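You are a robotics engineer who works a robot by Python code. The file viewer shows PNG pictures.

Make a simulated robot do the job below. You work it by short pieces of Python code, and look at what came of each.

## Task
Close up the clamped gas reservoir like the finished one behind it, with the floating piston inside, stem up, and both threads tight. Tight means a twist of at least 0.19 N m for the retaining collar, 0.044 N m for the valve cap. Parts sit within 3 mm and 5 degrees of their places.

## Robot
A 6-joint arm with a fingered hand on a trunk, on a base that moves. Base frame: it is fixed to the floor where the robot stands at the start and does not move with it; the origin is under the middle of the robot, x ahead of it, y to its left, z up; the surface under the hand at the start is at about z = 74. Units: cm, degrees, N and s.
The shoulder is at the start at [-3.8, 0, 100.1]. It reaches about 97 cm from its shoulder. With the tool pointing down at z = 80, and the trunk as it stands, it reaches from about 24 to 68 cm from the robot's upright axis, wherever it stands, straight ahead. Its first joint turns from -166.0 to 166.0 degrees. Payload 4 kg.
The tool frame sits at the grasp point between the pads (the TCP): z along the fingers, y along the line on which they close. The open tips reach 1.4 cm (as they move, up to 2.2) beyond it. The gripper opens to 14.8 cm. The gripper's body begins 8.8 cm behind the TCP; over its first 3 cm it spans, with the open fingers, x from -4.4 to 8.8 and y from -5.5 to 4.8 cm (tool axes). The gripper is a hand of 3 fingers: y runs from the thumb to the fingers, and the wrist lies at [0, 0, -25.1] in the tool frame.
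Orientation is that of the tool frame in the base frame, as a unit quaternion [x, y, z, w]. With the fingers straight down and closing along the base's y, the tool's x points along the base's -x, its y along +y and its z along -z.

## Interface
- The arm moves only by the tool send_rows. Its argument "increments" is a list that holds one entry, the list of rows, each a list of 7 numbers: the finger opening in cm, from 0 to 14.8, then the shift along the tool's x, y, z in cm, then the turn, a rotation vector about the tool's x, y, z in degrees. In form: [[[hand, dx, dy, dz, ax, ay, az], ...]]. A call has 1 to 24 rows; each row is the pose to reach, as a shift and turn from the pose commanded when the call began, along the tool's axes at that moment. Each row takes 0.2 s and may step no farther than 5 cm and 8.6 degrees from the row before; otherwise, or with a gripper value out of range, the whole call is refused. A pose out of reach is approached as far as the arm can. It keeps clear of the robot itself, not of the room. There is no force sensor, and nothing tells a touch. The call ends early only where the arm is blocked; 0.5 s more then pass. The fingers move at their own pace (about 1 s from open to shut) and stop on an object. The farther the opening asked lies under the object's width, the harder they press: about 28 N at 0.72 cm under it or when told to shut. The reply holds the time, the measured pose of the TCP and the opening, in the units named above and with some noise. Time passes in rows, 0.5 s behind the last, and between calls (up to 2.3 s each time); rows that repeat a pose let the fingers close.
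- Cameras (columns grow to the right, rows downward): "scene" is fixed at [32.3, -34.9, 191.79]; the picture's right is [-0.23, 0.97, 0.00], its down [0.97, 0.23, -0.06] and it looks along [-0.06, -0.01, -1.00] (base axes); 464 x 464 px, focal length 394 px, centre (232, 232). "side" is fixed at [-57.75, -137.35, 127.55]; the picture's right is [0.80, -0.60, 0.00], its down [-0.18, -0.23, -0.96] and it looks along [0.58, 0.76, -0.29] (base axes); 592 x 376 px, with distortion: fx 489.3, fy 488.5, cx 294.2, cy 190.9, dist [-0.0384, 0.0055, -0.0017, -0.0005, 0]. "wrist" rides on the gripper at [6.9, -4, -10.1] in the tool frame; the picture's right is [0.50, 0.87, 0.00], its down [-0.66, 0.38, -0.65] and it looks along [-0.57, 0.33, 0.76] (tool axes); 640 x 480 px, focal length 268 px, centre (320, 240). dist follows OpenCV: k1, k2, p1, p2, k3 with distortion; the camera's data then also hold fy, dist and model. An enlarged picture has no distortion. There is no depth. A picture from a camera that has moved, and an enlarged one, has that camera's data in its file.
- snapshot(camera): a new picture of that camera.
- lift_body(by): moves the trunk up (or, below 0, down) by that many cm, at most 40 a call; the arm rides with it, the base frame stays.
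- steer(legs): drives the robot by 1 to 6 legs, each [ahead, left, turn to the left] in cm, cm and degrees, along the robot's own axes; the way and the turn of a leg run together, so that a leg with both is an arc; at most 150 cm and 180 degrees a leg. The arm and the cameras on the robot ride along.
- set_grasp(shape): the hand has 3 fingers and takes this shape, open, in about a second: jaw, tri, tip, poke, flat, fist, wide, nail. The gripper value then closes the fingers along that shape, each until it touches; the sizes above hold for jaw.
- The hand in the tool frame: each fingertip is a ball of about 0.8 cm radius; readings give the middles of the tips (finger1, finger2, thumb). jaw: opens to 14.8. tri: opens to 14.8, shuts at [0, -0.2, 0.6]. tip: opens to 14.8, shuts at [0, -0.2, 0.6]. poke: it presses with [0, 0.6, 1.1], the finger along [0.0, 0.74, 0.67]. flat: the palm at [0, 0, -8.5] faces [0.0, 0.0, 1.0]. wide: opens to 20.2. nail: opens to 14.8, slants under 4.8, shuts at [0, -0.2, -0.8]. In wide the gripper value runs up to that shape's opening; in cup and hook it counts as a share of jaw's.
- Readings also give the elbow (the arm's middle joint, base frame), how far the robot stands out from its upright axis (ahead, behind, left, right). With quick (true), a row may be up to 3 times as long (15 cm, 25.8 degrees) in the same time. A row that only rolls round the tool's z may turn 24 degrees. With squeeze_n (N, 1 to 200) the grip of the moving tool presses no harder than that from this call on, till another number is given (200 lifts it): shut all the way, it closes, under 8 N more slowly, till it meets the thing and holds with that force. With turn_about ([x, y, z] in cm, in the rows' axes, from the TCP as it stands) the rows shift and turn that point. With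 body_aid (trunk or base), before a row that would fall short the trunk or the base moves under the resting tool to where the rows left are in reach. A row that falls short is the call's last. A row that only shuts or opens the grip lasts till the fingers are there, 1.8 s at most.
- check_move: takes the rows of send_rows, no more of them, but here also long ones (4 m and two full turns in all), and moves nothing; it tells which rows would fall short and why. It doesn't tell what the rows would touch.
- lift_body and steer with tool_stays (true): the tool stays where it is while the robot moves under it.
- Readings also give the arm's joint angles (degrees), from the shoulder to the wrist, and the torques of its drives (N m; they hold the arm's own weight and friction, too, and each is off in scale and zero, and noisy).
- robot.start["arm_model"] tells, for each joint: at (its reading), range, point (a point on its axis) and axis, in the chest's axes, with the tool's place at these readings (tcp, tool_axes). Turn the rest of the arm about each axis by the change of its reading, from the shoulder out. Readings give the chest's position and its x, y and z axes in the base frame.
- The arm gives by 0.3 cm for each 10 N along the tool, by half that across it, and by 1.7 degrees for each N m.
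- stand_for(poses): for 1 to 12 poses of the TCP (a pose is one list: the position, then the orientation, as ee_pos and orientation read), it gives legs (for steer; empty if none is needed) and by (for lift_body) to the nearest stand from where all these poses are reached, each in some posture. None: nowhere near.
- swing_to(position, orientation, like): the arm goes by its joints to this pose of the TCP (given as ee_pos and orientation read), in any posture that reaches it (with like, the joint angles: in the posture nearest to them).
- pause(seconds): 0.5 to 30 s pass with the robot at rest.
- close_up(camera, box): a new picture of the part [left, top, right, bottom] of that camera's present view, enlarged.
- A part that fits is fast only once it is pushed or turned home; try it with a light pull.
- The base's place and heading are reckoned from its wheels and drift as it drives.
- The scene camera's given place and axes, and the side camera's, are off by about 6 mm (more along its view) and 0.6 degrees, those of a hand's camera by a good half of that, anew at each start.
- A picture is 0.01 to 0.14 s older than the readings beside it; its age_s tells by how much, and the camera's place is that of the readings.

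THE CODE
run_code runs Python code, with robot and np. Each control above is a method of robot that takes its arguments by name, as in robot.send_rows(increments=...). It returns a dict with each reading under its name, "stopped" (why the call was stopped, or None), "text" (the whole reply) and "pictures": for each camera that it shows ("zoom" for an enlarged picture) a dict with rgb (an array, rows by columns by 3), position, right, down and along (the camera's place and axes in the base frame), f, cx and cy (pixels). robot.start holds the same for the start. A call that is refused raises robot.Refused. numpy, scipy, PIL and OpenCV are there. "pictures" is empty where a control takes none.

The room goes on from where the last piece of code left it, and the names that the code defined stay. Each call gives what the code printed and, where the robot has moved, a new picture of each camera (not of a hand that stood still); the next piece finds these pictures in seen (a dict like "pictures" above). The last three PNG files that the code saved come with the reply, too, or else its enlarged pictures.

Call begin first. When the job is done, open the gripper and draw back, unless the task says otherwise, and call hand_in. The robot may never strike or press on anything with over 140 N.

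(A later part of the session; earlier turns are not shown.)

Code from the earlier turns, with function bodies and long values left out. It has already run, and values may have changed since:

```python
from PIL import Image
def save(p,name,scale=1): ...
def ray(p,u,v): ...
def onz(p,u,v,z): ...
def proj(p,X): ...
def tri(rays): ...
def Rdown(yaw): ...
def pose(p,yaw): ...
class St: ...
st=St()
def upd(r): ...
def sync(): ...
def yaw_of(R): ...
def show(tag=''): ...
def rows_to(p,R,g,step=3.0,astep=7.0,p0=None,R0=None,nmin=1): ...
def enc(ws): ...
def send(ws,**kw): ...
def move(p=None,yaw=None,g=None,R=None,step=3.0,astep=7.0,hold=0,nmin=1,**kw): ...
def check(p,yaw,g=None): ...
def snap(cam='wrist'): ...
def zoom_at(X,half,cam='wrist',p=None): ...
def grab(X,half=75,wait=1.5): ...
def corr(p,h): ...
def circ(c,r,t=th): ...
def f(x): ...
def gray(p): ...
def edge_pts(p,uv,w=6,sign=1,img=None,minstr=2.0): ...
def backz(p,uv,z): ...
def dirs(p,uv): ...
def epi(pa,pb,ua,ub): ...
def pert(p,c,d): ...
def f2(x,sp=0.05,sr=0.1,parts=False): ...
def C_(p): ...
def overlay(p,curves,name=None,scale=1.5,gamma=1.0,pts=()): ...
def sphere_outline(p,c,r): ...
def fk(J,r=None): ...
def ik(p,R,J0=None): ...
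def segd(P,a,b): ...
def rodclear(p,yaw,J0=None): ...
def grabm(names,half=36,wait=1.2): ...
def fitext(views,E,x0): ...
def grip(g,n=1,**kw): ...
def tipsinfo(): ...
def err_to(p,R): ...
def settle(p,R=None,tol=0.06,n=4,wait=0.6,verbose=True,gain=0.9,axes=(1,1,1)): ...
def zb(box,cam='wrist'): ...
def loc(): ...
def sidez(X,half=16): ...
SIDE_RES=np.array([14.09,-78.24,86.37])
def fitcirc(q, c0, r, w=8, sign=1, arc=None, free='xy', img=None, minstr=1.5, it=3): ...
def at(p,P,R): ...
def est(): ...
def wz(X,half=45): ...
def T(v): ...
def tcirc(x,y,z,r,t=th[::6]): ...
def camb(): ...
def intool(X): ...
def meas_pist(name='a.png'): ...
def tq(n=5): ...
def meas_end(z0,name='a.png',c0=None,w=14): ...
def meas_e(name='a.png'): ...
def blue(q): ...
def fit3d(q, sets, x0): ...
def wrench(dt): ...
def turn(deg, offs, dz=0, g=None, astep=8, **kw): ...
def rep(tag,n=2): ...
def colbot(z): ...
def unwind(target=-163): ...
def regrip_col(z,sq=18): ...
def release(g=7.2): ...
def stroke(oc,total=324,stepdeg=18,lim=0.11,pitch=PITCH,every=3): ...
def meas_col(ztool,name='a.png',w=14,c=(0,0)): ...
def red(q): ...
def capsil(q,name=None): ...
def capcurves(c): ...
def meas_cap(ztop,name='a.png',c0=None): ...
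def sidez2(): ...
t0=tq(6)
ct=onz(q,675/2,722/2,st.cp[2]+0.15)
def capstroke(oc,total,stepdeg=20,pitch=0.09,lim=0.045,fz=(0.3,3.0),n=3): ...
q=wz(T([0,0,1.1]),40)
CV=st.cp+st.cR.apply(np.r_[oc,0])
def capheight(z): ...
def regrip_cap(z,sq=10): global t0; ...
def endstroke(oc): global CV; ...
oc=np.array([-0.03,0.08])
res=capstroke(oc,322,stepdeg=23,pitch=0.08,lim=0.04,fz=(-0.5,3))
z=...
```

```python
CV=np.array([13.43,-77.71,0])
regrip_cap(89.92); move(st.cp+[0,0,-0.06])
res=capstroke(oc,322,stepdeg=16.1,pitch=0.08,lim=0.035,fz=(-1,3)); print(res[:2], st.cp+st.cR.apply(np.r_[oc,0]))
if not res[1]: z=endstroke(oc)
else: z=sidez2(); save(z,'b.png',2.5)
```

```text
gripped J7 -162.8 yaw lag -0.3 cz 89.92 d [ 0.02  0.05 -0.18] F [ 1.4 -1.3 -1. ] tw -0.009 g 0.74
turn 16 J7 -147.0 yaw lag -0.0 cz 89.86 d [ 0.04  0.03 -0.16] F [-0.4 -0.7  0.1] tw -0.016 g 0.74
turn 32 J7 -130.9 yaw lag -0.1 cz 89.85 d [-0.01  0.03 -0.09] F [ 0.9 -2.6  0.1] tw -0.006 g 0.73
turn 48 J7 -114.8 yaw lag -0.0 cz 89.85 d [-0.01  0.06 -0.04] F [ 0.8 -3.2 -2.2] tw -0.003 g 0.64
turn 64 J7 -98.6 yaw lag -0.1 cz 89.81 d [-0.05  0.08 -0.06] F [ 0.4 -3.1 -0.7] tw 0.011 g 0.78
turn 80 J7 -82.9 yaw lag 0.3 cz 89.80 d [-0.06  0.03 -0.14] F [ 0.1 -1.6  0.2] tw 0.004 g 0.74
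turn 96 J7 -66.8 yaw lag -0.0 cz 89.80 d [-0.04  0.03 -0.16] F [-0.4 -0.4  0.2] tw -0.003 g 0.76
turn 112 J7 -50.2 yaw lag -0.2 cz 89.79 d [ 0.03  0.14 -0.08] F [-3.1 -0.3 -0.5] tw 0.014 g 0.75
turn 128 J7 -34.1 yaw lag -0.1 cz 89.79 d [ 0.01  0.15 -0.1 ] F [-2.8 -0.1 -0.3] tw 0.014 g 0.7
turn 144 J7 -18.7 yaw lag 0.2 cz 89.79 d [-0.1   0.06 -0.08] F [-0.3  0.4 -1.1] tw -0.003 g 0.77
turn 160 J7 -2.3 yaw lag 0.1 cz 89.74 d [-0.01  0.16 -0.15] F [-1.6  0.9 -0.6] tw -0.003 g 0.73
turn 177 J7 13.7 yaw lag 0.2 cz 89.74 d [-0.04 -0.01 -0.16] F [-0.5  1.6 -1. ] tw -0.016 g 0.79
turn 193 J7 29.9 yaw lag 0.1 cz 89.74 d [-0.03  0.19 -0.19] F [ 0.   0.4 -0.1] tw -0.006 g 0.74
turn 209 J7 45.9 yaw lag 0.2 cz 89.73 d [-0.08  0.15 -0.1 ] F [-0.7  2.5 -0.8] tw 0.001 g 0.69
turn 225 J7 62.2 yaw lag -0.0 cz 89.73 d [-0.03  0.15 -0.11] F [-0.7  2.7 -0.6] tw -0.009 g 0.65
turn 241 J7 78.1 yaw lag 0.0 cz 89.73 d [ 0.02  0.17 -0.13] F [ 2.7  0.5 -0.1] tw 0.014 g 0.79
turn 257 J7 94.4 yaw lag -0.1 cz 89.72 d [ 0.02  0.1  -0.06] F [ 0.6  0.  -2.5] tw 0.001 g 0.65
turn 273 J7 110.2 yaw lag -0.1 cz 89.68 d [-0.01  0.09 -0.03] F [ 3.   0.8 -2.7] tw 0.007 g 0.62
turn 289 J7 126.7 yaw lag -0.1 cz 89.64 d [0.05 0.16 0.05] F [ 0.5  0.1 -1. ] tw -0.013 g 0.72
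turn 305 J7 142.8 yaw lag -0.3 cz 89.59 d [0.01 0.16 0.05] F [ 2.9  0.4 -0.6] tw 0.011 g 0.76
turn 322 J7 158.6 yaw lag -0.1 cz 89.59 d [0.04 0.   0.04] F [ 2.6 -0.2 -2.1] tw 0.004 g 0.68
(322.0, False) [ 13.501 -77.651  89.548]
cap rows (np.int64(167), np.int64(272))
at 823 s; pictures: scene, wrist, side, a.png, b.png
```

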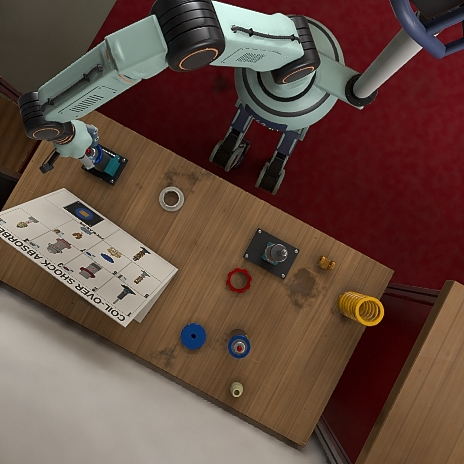

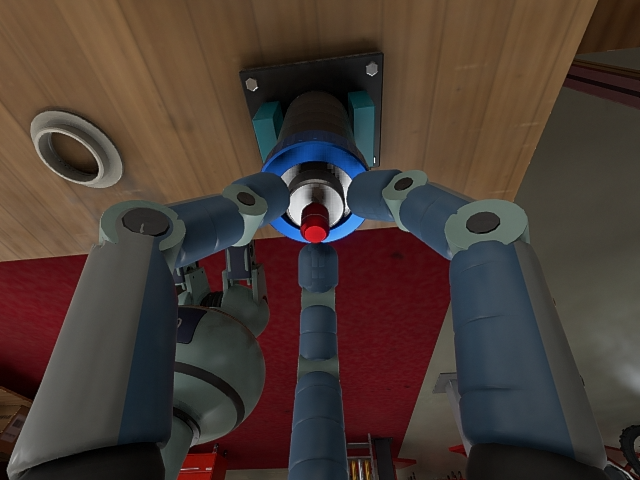

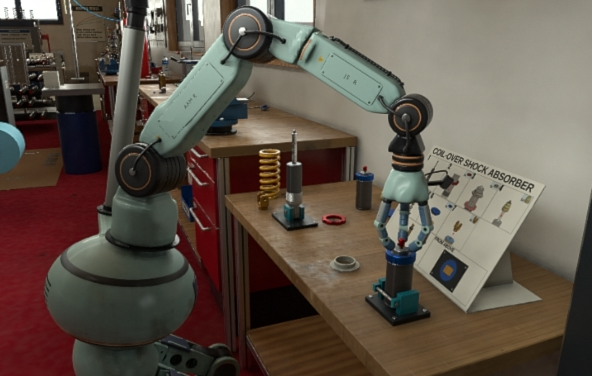

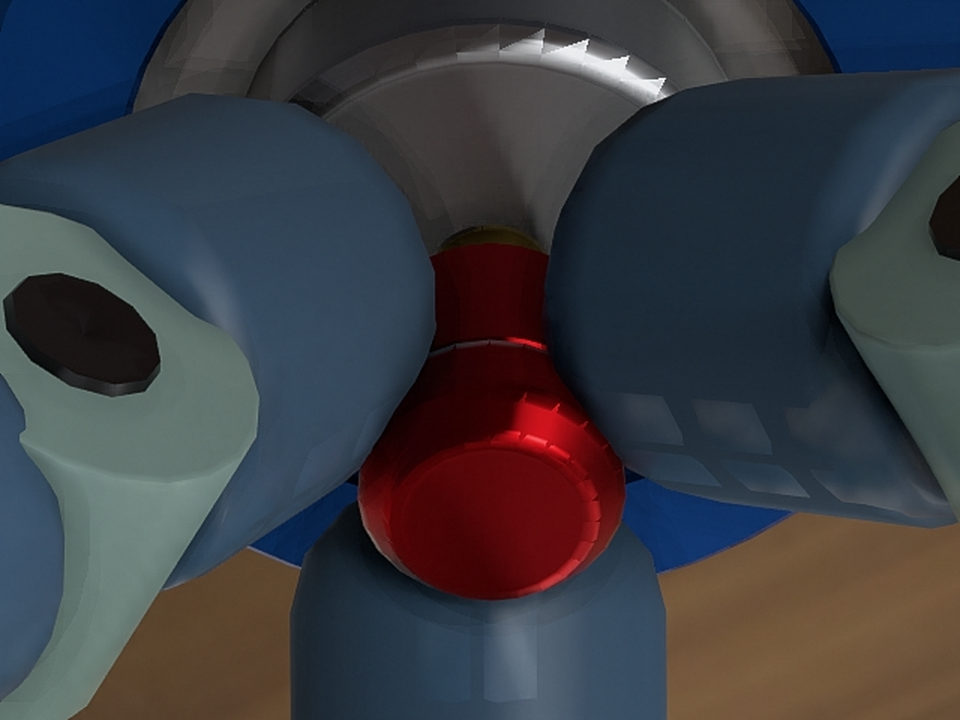

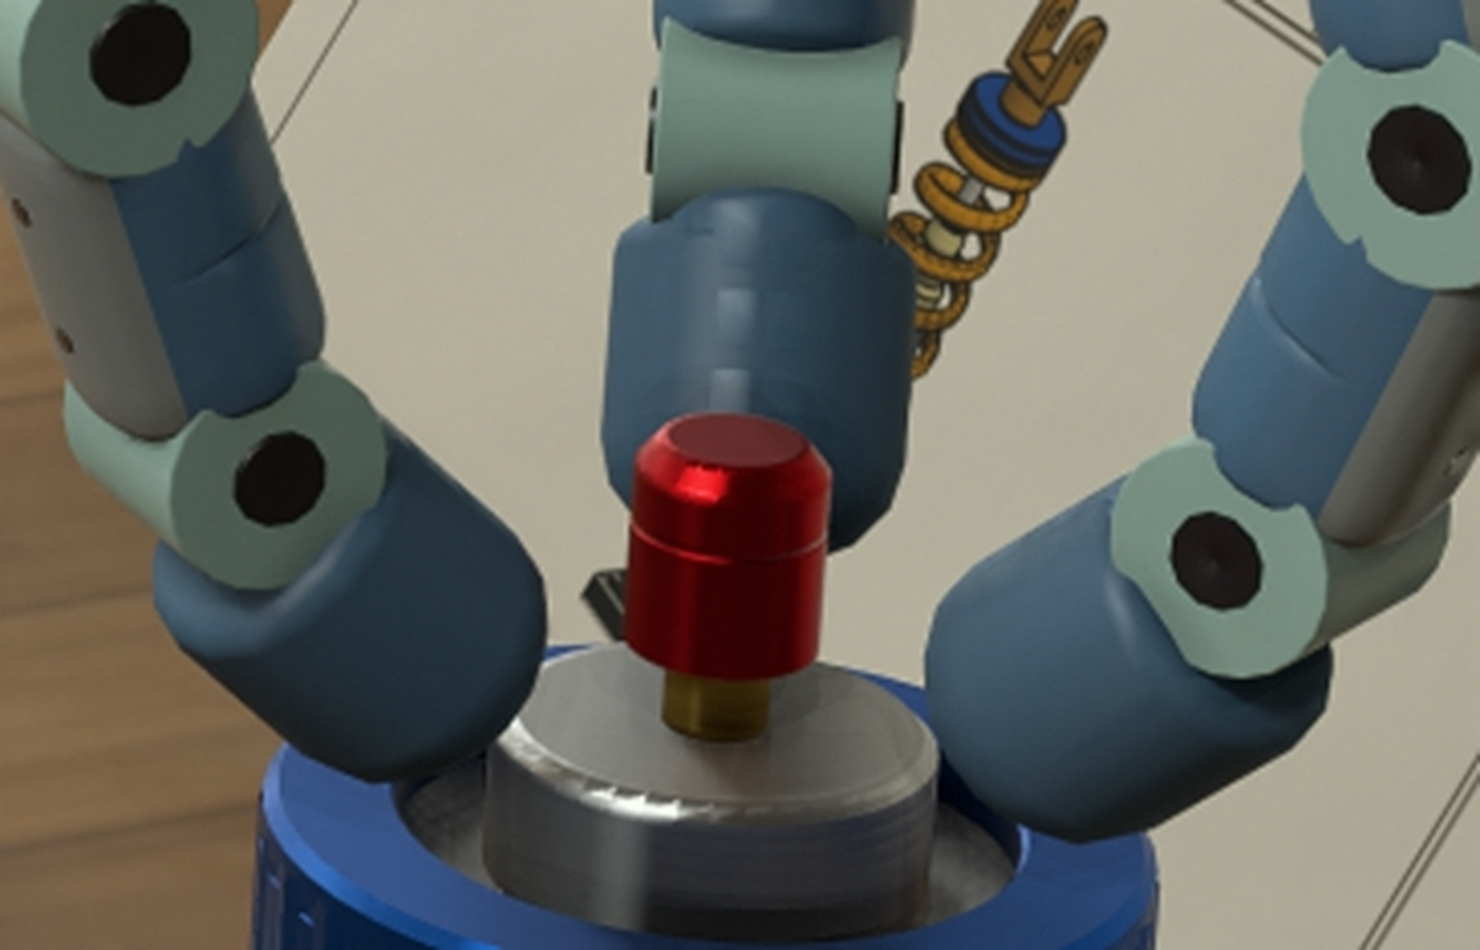

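```python
CV=np.array([13.45,-77.70,0])
move(st.cp+[0,0,0.3]); regrip_cap(89.9); move(st.cp+[0,0,-0.05])
res=capstroke(oc,322,stepdeg=14,pitch=0.08,lim=0.033,fz=(-5,3)); print(res[:2], st.cp+st.cR.apply(np.r_[oc,0]))
if not res[1]: z=endstroke(oc)
else: z=sidez2(); save(z,'b.png',2.5)
```

```text
gripped J7 -162.9 yaw lag -0.2 cz 89.90 d [-0.1   0.15 -0.04] F [ 0.1 -1.  -1.1] tw -0.022 g 0.64
turn 14 J7 -148.9 yaw lag -0.2 cz 89.85 d [-0.07  0.13 -0.11] F [ 0.6 -1.4  0. ] tw -0.005 g 0.6
turn 28 J7 -135.0 yaw lag -0.1 cz 89.84 d [-0.07  0.15 -0.12] F [ 0.4 -2.6 -0.1] tw -0.002 g 0.62
turn 42 J7 -121.3 yaw lag -0.0 cz 89.84 d [-0.08  0.21 -0.08] F [ 1.1 -2.8 -0.7] tw 0.002 g 0.48
turn 56 J7 -107.4 yaw lag 0.1 cz 89.84 d [-0.11  0.1  -0.05] F [ 0.1 -0.7 -0.1] tw 0.002 g 0.48
turn 70 J7 -93.3 yaw lag -0.2 cz 89.83 d [-0.12  0.09 -0.06] F [ 0.   0.2 -0.1] tw -0.002 g 0.55
turn 84 J7 -79.3 yaw lag 0.1 cz 89.83 d [-0.17  0.1  -0.06] F [-0.4 -0.4 -0.2] tw -0.022 g 0.56
turn 98 J7 -65.4 yaw lag 0.2 cz 89.83 d [-0.19  0.13 -0.08] F [-0.3 -2.4 -0.3] tw -0.015 g 0.62
turn 112 J7 -51.2 yaw lag -0.0 cz 89.83 d [-0.18  0.14 -0.09] F [-0.5 -0.  -0.1] tw -0.005 g 0.58
turn 126 J7 -37.1 yaw lag 0.1 cz 89.82 d [-0.17  0.14 -0.08] F [-0.8 -0.2 -0.6] tw -0.022 g 0.61
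turn 140 J7 -22.8 yaw lag -0.2 cz 89.82 d [-0.    0.05  0.09] F [-0.2  0.3 -4.7] tw 0.005 g 0.5
turn 154 J7 -9.0 yaw lag 0.1 cz 89.82 d [-0.02  0.05  0.04] F [-0.2  0.6 -3.8] tw -0.008 g 0.56
turn 168 J7 4.9 yaw lag 0.1 cz 89.81 d [-0.02  0.06  0.05] F [-0.   0.7 -3.5] tw -0.008 g 0.57
turn 182 J7 18.9 yaw lag 0.1 cz 89.81 d [-0.01  0.2  -0.04] F [-1.3 -0.1 -3. ] tw -0.012 g 0.54
turn 196 J7 33.0 yaw lag -0.0 cz 89.81 d [-0.04  0.21 -0.06] F [-0.2 -0.4 -3.5] tw -0.022 g 0.51
turn 210 J7 46.8 yaw lag 0.2 cz 89.80 d [-0.03  0.19 -0.05] F [-0.1  0.3 -3. ] tw -0.005 g 0.53
turn 224 J7 61.1 yaw lag -0.1 cz 89.80 d [-0.03  0.19 -0.03] F [-0.1  0.6 -3.9] tw -0.015 g 0.6
turn 238 J7 75.1 yaw lag 0.0 cz 89.80 d [-0.06  0.14  0.03] F [-1.1  0.5 -5.3] tw -0.002 g 0.49
turn 252 J7 89.2 yaw lag -0.3 cz 89.75 d [-0.05  0.14 -0.01] F [-1.2  2.7 -3.8] tw 0.008 g 0.51
turn 266 J7 102.8 yaw lag 0.1 cz 89.75 d [-0.    0.15 -0.01] F [ 0.2  0.7 -3.7] tw -0.012 g 0.57
turn 280 J7 116.8 yaw lag 0.1 cz 89.75 d [-0.09  0.13  0.07] F [ 2.4  0.3 -1.4] tw -0.015 g 0.56
turn 294 J7 130.9 yaw lag -0.1 cz 89.74 d [-0.07  0.1   0.09] F [-0.2  0.1 -3.3] tw -0.005 g 0.55
turn 308 J7 144.9 yaw lag -0.2 cz 89.74 d [-0.01  0.    0.02] F [ 0.   0.4 -5.1] tw -0.025 g 0.62
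turn 322 J7 159.0 yaw lag -0.1 cz 89.70 d [-0.01  0.05  0.01] F [ 0.3 -1.8 -1.9] tw -0.015 g 0.66
(322, False) [ 13.476 -77.727  89.698]
cap rows (np.int64(172), np.int64(275))
at 903 s; pictures: scene, wrist, side, a.png, b.png
```

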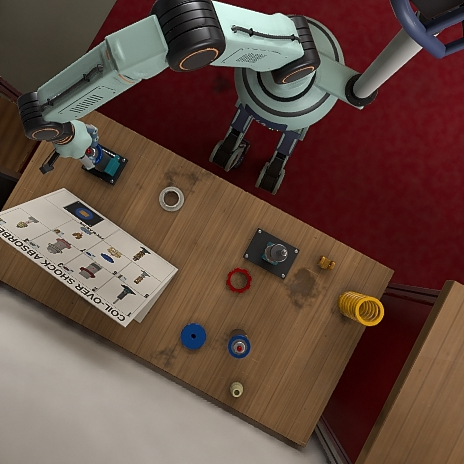

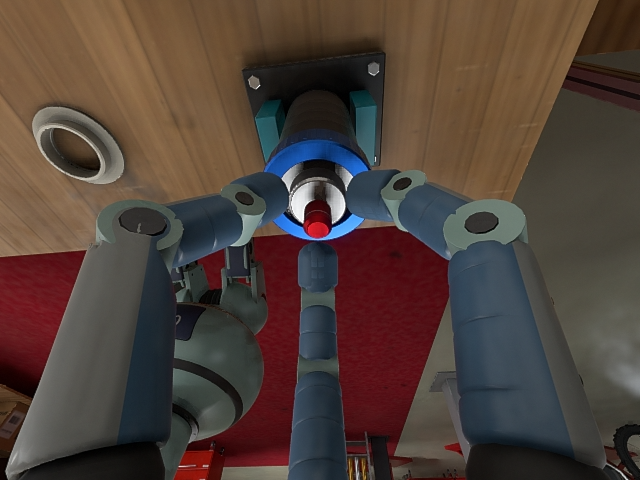

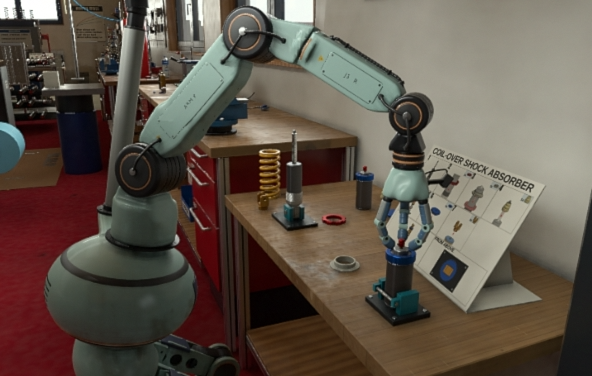

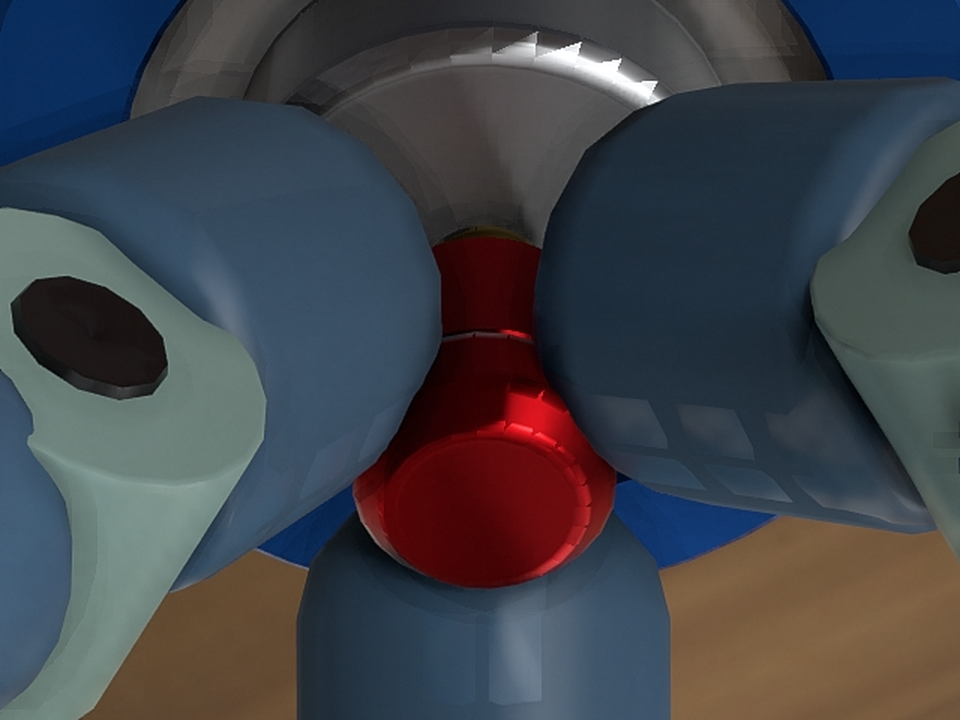

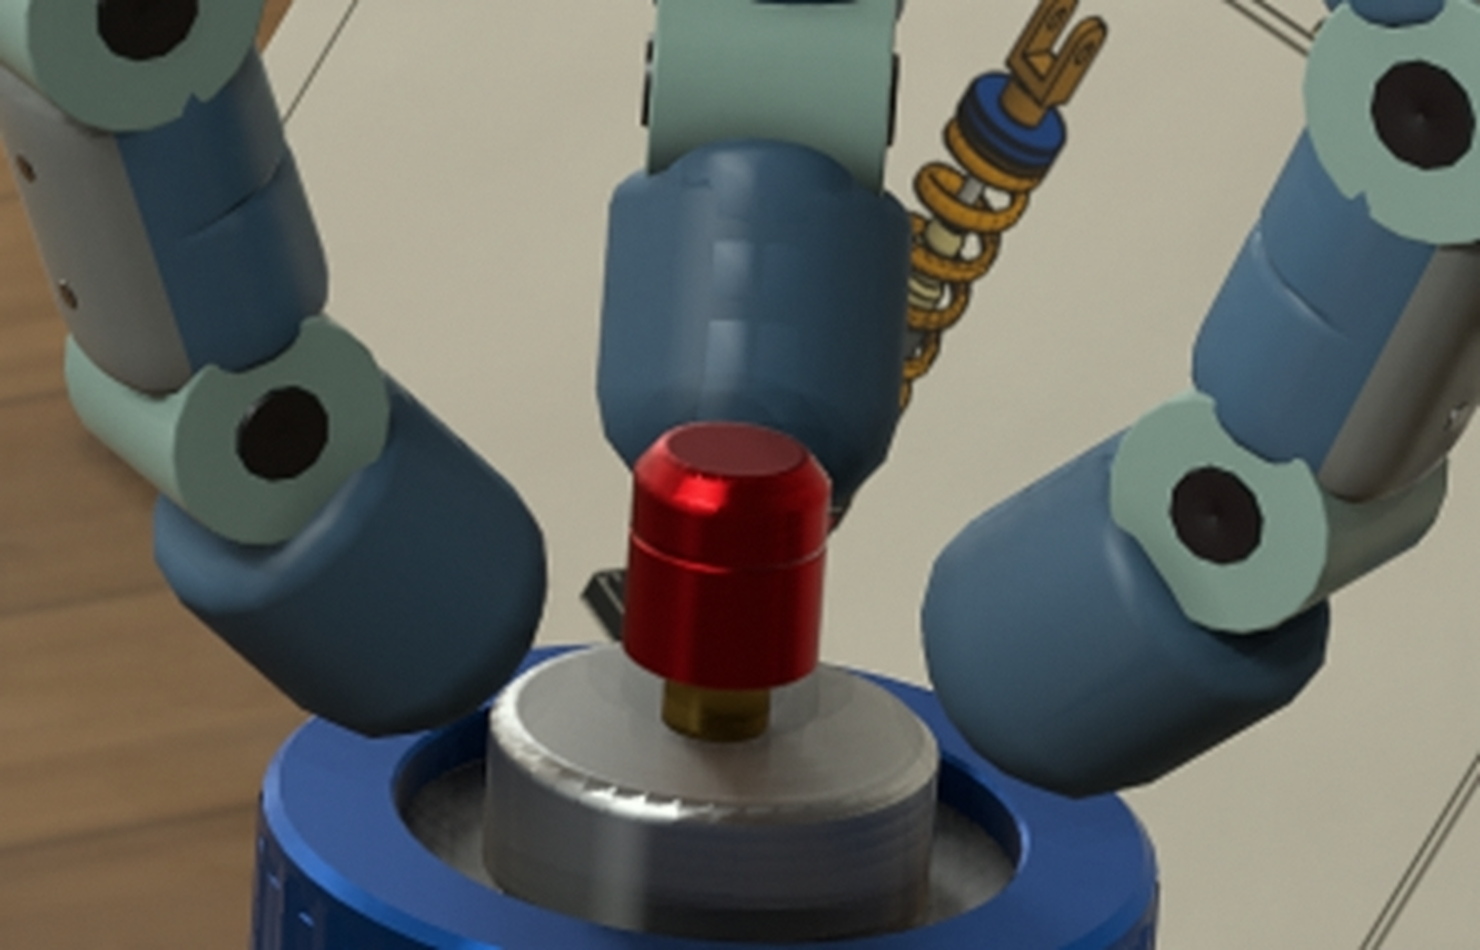

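```python
regrip_cap(89.75); b7=tq(16)[6]; print(t0[6],b7); t0[6]=(t0[6]+2*b7)/3; move(st.cp+[0,0,-0.05])
res=capstroke(oc,322,stepdeg=10,pitch=0.08,lim=0.028,fz=(-3,3),n=4); print(res[:2], st.cp+st.cR.apply(np.r_[oc,0]))
if not res[1]: z=endstroke(oc)
else: z=sidez2(); save(z,'b.png',2.5); q=wz(T([0,0,1.1]),40); save(q,'a.png',1.5)
```

```text
gripped J7 -163.2 yaw lag -0.1 cz 89.75 d [-0.04  0.13 -0.04] F [ 0.7 -0.3 -0.7] tw -0.004 g 0.66
0.027499999999999997 0.02375
turn 10 J7 -153.3 yaw lag -0.1 cz 89.70 d [-0.04  0.13 -0.01] F [ 0.4 -0.4 -0.8] tw -0.018 g 0.71
turn 20 J7 -143.2 yaw lag -0.1 cz 89.70 d [-0.03  0.18 -0.01] F [ 0.7 -2.4 -0.9] tw 0.002 g 0.68
turn 30 J7 -133.5 yaw lag 0.1 cz 89.69 d [ 0.08  0.09 -0.04] F [ 0.1 -0.5 -0.2] tw -0.010 g 0.67
turn 40 J7 -123.5 yaw lag 0.0 cz 89.69 d [ 0.02  0.09 -0.02] F [ 1.4 -0.9 -1.1] tw 0.003 g 0.58
turn 50 J7 -113.5 yaw lag -0.1 cz 89.69 d [-0.01  0.13 -0.06] F [ 0.7 -2.3 -3.1] tw 0.003 g 0.66
turn 60 J7 -103.7 yaw lag 0.3 cz 89.65 d [-0.01  0.16 -0.02] F [ 0.4 -2.7 -3.5] tw 0.015 g 0.69
turn 70 J7 -93.0 yaw lag -0.3 cz 89.60 d [0.   0.14 0.05] F [-0.9 -1.  -2.6] tw 0.013 g 0.72
turn 80 J7 -83.3 yaw lag 0.0 cz 89.60 d [0.03 0.06 0.07] F [ 0.5  0.1 -2.7] tw 0.013 g 0.58
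turn 90 J7 -73.1 yaw lag -0.0 cz 89.60 d [0.01 0.12 0.04] F [ 0.1 -0.9 -1. ] tw 0.003 g 0.68
turn 100 J7 -63.1 yaw lag -0.2 cz 89.60 d [0.03 0.13 0.09] F [-0.9 -0.7 -2.2] tw 0.003 g 0.61
turn 110 J7 -53.2 yaw lag 0.1 cz 89.60 d [-0.07  0.16  0.12] F [-0.6 -2.1 -3.4] tw 0.005 g 0.74
turn 120 J7 -43.2 yaw lag 0.1 cz 89.55 d [0.04 0.01 0.14] F [-0.6 -0.1 -1.9] tw 0.000 g 0.67
turn 130 J7 -33.0 yaw lag 0.1 cz 89.55 d [-0.01  0.12  0.13] F [-2.3 -0.4 -1.2] tw 0.013 g 0.6
turn 140 J7 -23.1 yaw lag 0.0 cz 89.55 d [-0.17  0.12  0.11] F [-1.1 -0.3 -0.2] tw 0.008 g 0.59
turn 150 J7 -12.9 yaw lag -0.1 cz 89.55 d [0.09 0.16 0.05] F [-2.4 -1.2 -1.1] tw 0.000 g 0.73
turn 160 J7 -3.1 yaw lag -0.2 cz 89.54 d [0.01 0.18 0.03] F [-2.3 -1.2 -2.3] tw 0.003 g 0.68
turn 170 J7 6.9 yaw lag -0.2 cz 89.54 d [-0.02  0.14  0.07] F [-0.6 -0.3 -3.5] tw -0.002 g 0.68
turn 180 J7 16.6 yaw lag -0.1 cz 89.50 d [0.02 0.15 0.11] F [-0.2  1.8 -0.8] tw -0.010 g 0.75
turn 190 J7 26.7 yaw lag -0.1 cz 89.50 d [-0.05  0.09  0.18] F [-0.4  0.5 -0.8] tw 0.008 g 0.74
turn 200 J7 36.8 yaw lag 0.1 cz 89.50 d [-0.07  0.12  0.17] F [-0.1  0.4 -0.7] tw 0.005 g 0.74
turn 210 J7 46.9 yaw lag -0.2 cz 89.49 d [-0.08  0.12  0.22] F [-0.5  1.4 -2. ] tw 0.005 g 0.7
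turn 220 J7 56.6 yaw lag 0.3 cz 89.49 d [-0.04  0.07  0.23] F [-0.6  2.8 -3.2] tw 0.013 g 0.62
turn 230 J7 67.2 yaw lag -0.2 cz 89.45 d [0.06 0.16 0.19] F [-0.6  2.5 -2.1] tw 0.005 g 0.68
turn 240 J7 76.8 yaw lag 0.1 cz 89.45 d [0.07 0.16 0.22] F [ 0.1  0.5 -2.9] tw 0.008 g 0.68
turn 250 J7 86.9 yaw lag -0.0 cz 89.44 d [0.07 0.2  0.19] F [ 0.2 -0.5 -0.2] tw 0.010 g 0.68
turn 260 J7 96.9 yaw lag -0.1 cz 89.44 d [0.08 0.2  0.18] F [ 0.2 -0.6  0. ] tw 0.010 g 0.67
turn 270 J7 106.8 yaw lag -0.1 cz 89.44 d [-0.1   0.18  0.14] F [ 2.   0.8 -0.2] tw -0.007 g 0.68
turn 280 J7 117.0 yaw lag -0.0 cz 89.44 d [0.05 0.17 0.13] F [ 0.1 -0.1 -1.8] tw 0.003 g 0.68
turn 290 J7 126.7 yaw lag 0.1 cz 89.44 d [0.01 0.18 0.12] F [ 1.2  0.1 -0.8] tw 0.010 g 0.69
turn 300 J7 136.8 yaw lag 0.0 cz 89.43 d [0.01 0.19 0.14] F [ 0.7  0.5 -2. ] tw 0.035 g 0.7
(300, True) [ 13.401 -77.688  89.433]
at 1018 s; pictures: scene, wrist, side, b.png, a.png
```

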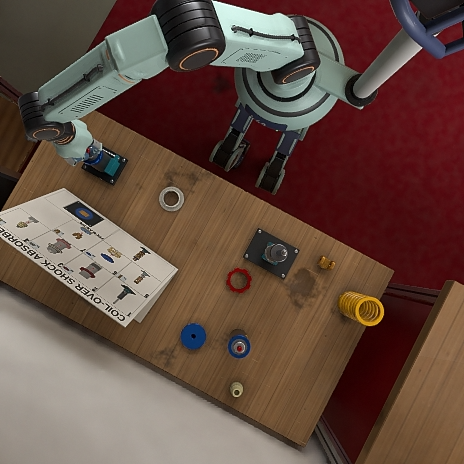

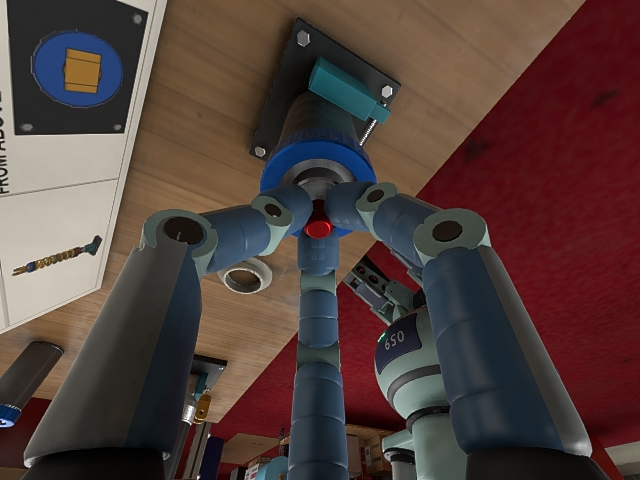

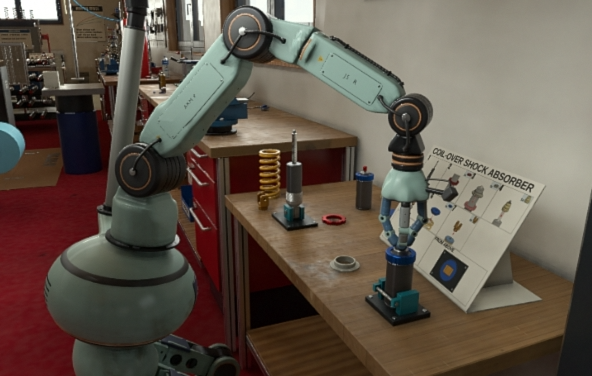

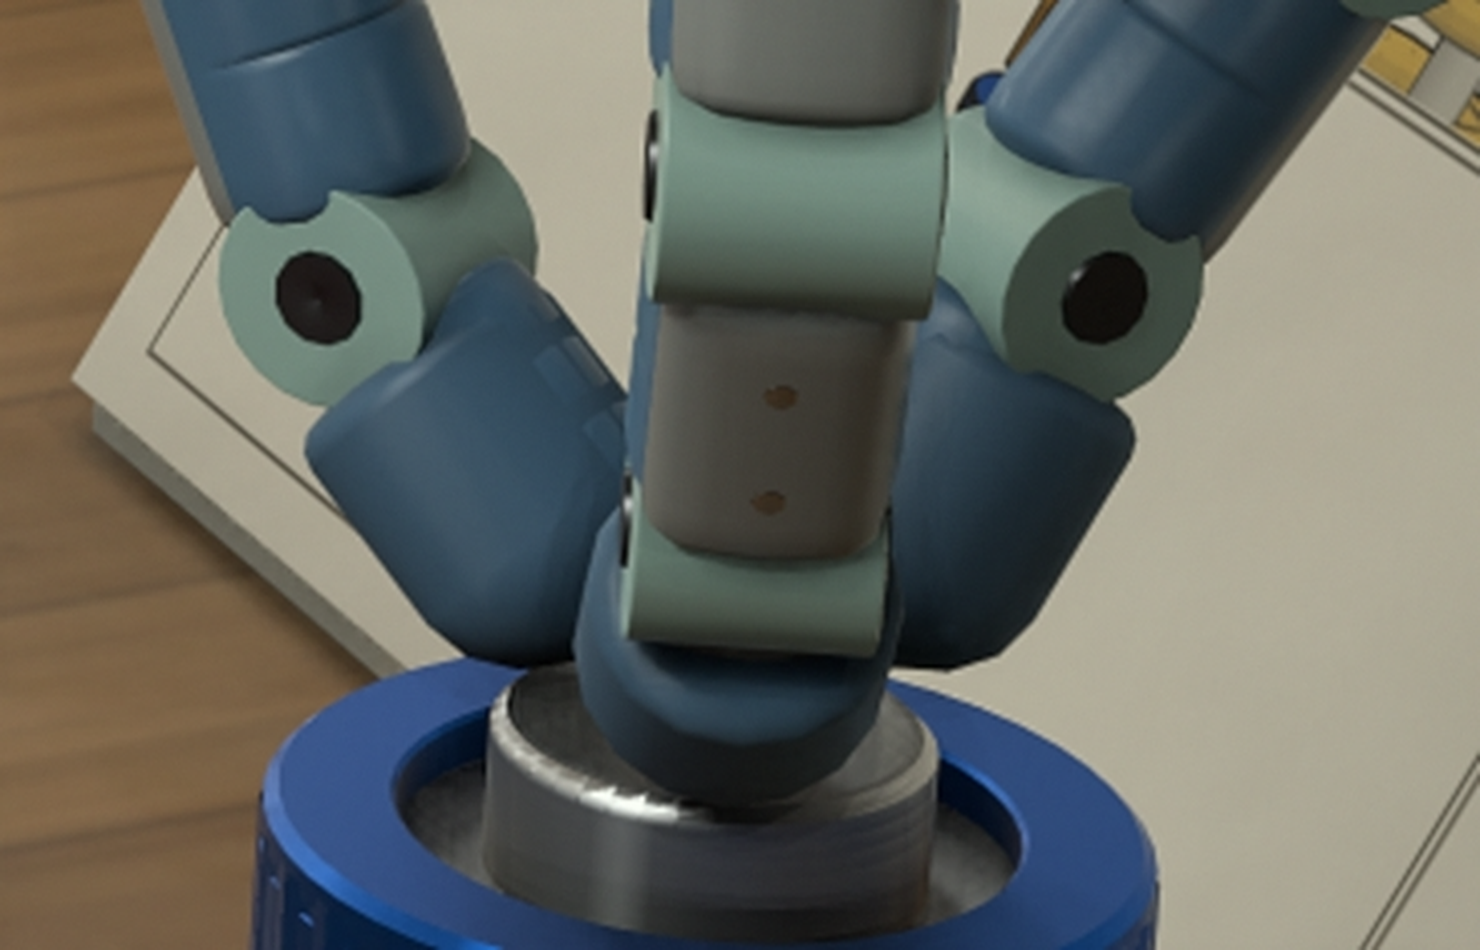

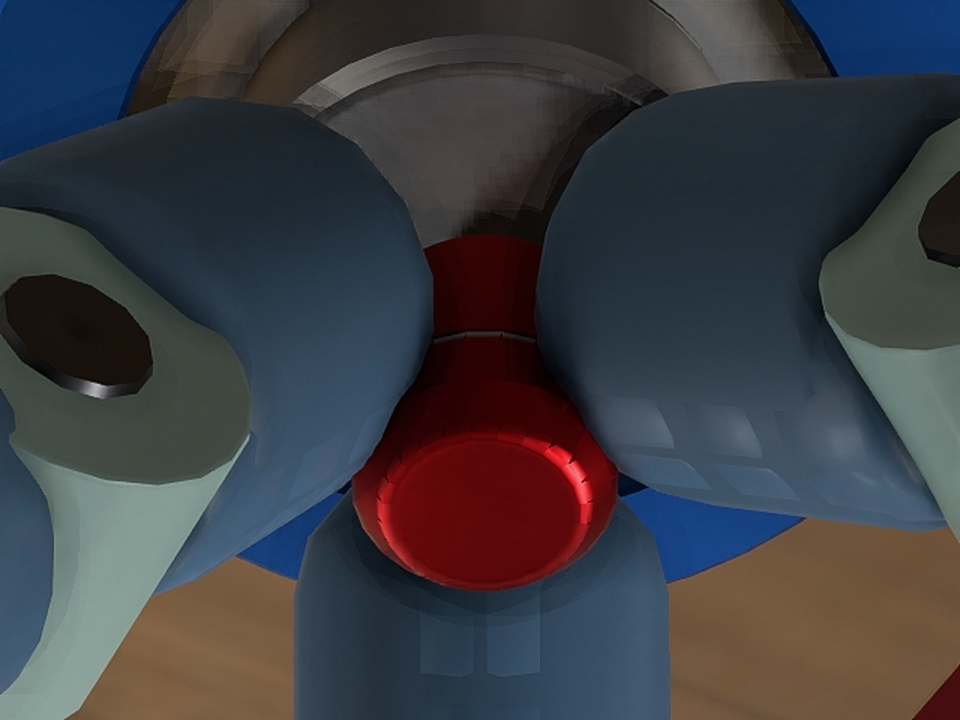

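```python
print('now',tq(10)[6]-t0[6])
grip(3.0,3); move([CV[0],CV[1],89.8],step=0.2); unwind(-55); move([CV[0],CV[1],89.78]); t0=tq(24); print(t0)
z=sidez2(); print(capheight(z))
grip(0,1,squeeze_n=5); grip(0,2); grip(0,2,squeeze_n=15); rep('gripped',n=8)
ims=[wz(T([0,0,0.5]),40)['rgb']]; tw_log=[]
for k in range(12):
    turn(4,oc); w,tw=rep('tight %d'%(4*k+4),n=10); tw_log.append(tw)
    if tw>0.075: break
ims.append(wz(T([0,0,0.5]),40)['rgb'])
a=np.hstack([i[150:420,190:450] for i in ims]).astype(float); Image.fromarray((255*(a/255)**0.6).astype(np.uint8)).resize((1560,810),Image.LANCZOS).save('a.png')
z=sidez2(); save(z,'b.png',2.5)
```

```text
now 0.04600000000000003
[  2.771 -20.98   -0.23   -6.126  -0.013   0.042   0.031]
(np.int64(174), np.int64(279))
gripped J7 -54.9 yaw lag -0.1 cz 89.78 d [0.01 0.1  0.21] F [-1.3 -0.7 -0.3] tw 0.010 g 0.66
tight 4 J7 -50.9 yaw lag -0.1 cz 89.78 d [0.02 0.11 0.21] F [-0.9 -0.3 -0. ] tw 0.024 g 0.58
tight 8 J7 -47.0 yaw lag 0.2 cz 89.78 d [-0.01  0.08  0.21] F [-1.3 -0.9 -0.5] tw 0.025 g 0.7
tight 12 J7 -43.0 yaw lag 0.2 cz 89.78 d [0.02 0.07 0.2 ] F [-3.3 -0.7 -0.4] tw 0.035 g 0.68
tight 16 J7 -38.9 yaw lag -0.0 cz 89.78 d [0.02 0.08 0.19] F [-3.2 -0.7 -0.2] tw 0.046 g 0.7
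tight 20 J7 -35.0 yaw lag 0.2 cz 89.78 d [0.03 0.08 0.2 ] F [-3.  -0.8 -0.2] tw 0.043 g 0.68
tight 24 J7 -31.1 yaw lag 0.1 cz 89.78 d [0.04 0.07 0.2 ] F [-3.3 -0.6 -0.2] tw 0.066 g 0.7
tight 28 J7 -26.9 yaw lag 0.1 cz 89.78 d [0.03 0.07 0.2 ] F [-3.4 -0.6 -0.4] tw 0.070 g 0.68
tight 32 J7 -23.0 yaw lag 0.1 cz 89.78 d [0.02 0.06 0.2 ] F [-2.9 -0.5  0.1] tw 0.075 g 0.68
tight 36 J7 -19.1 yaw lag 0.2 cz 89.78 d [-0.03  0.07  0.19] F [-0.7  0.2  0.1] tw 0.082 g 0.73
at 1099 s; pictures: scene, wrist, side, a.png, b.png
```

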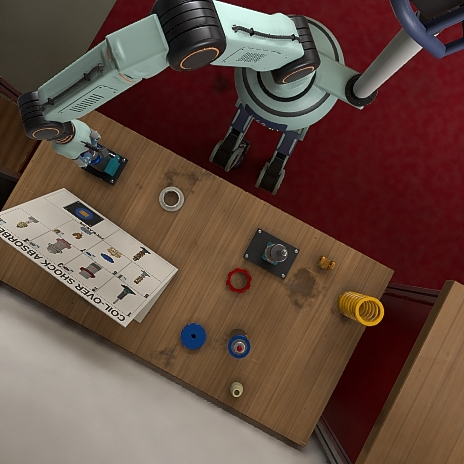

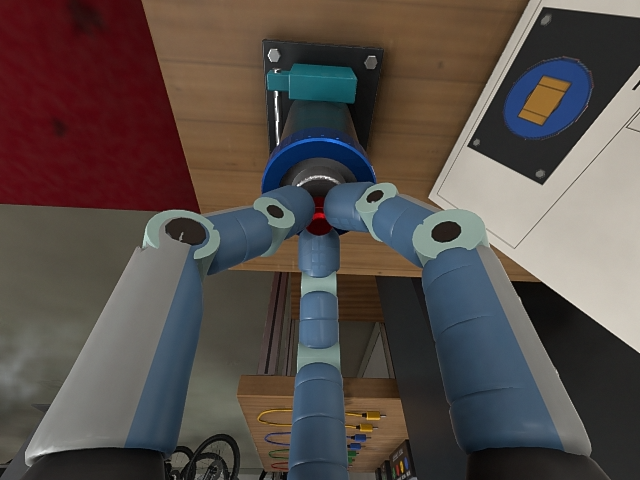

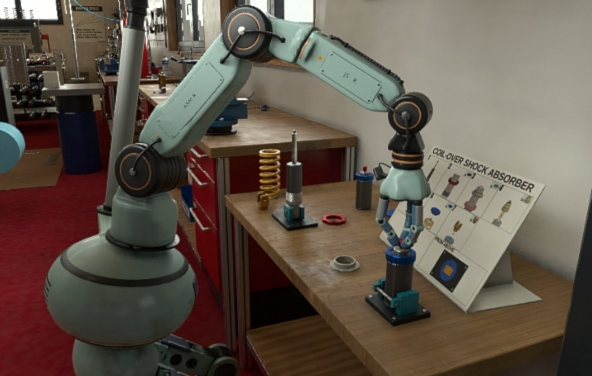

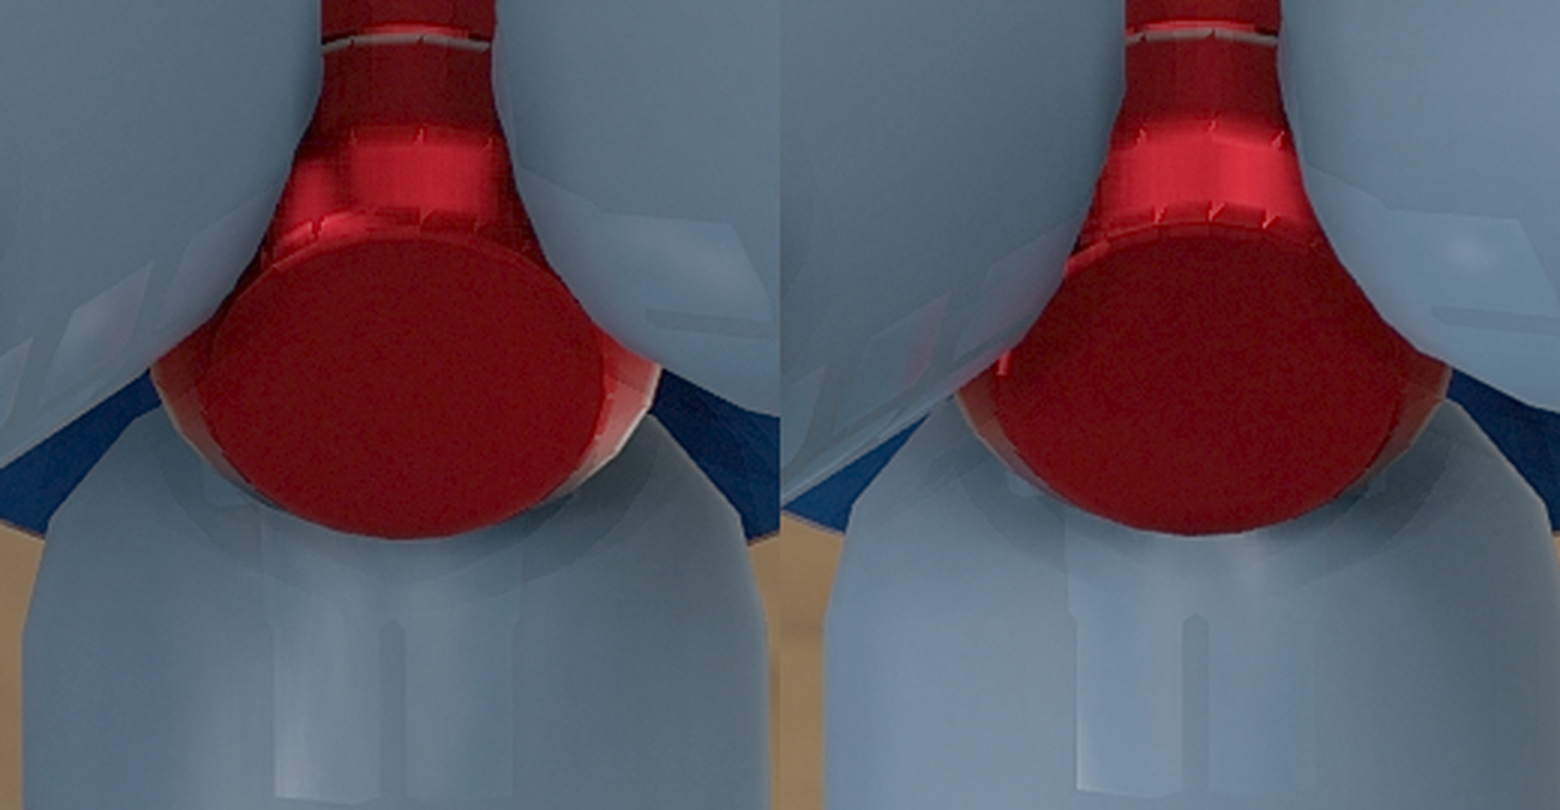

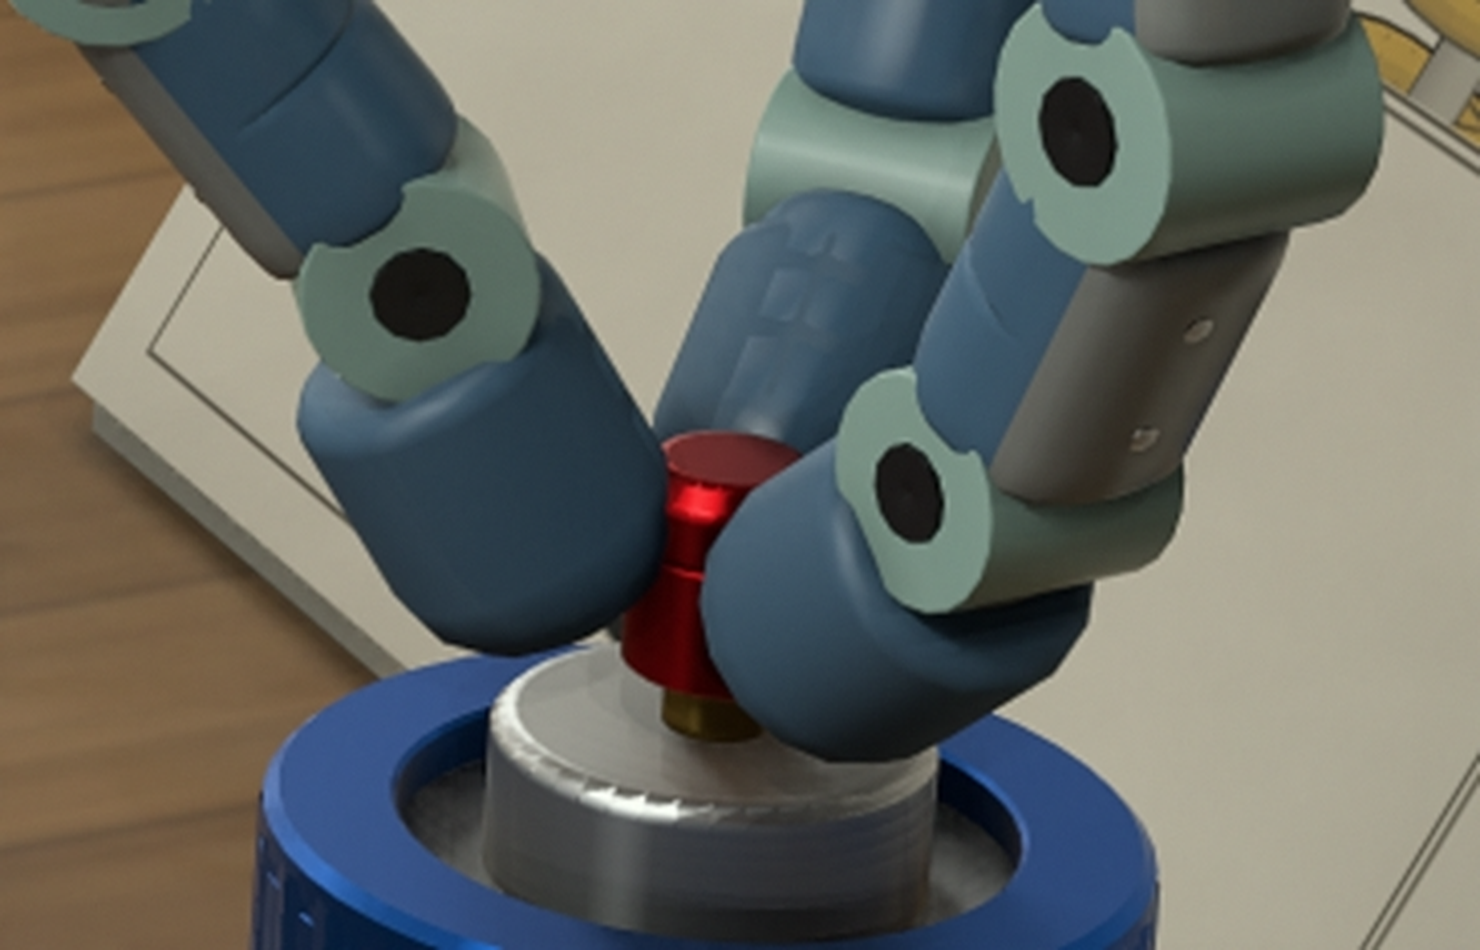

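```python
grip(3.0,3); rep('open',n=10)
move([CV[0],CV[1],89.78]); turn(-20,[0,0]); t0=tq(16)
grip(0,1,squeeze_n=5); grip(0,2); grip(0,2,squeeze_n=15); rep('cap gripped',n=6)
for k in range(3):
    turn(2,oc); w,tw=rep('cap check %d'%(2*k+2),n=12)
    if tw>0.07: break
grip(3.0,3); grip(7.4,3); move([CV[0],CV[1],87.15],step=0.6); t0=tq(6)
grip(0,1,squeeze_n=7); grip(0,2); grip(0,2,squeeze_n=14); rep('collar gripped',n=3)
for k in range(4):
    turn(1.0,[0,0]); w,tw=rep('collar check %d'%(k+1),n=4)
    if tw>0.3: break
grip(7.4,3); rep('open')
move(st.cp+[0,0,7],step=1.2); upd(robot.pause(seconds=0.6))
z=sidez(SIDE_RES+[0,0,1.5],31); save(z,'b.png',2.5)
```

```text
open J7 -18.8 yaw lag 0.1 cz 89.78 d [-0.08  0.15  0.11] F [-0.  0.  0.] tw -0.012 g 3.12
cap gripped J7 -38.6 yaw lag -0.2 cz 89.78 d [0.   0.16 0.08] F [-1.4 -0.1 -0.8] tw -0.012 g 0.76
cap check 2 J7 -36.9 yaw lag -0.0 cz 89.78 d [-0.03  0.17  0.07] F [-0.5  0.3 -0.3] tw 0.018 g 0.84
cap check 4 J7 -35.2 yaw lag 0.2 cz 89.78 d [-0.09  0.11  0.11] F [ 0.8  2.7 -0.6] tw 0.034 g 0.85
cap check 6 J7 -32.9 yaw lag 0.1 cz 89.78 d [-0.1   0.13  0.13] F [0.3 0.7 0.3] tw 0.027 g 0.82
collar gripped J7 -33.1 yaw lag -0.1 cz 87.15 d [-0.16  0.25 -0.07] F [-1.2  0.1 -1.7] tw -0.012 g 5.49
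collar check 1 J7 -32.3 yaw lag 0.1 cz 87.15 d [-0.15  0.13 -0.07] F [-0.2 -0.7 -0.2] tw 0.075 g 5.49
collar check 2 J7 -31.6 yaw lag 0.3 cz 87.15 d [-0.15  0.12 -0.05] F [-0.3 -0.1 -2.3] tw 0.188 g 5.49
collar check 3 J7 -30.7 yaw lag 0.6 cz 87.15 d [-0.15  0.11 -0.04] F [-0.5 -0.1 -2.9] tw 0.315 g 5.49
open J7 -30.1 yaw lag -0.1 cz 87.15 d [-0.01  0.06  0.18] F [-0.   0.1 -0.1] tw -0.010 g 7.39
at 1166 s; pictures: scene, wrist, side, b.png
```

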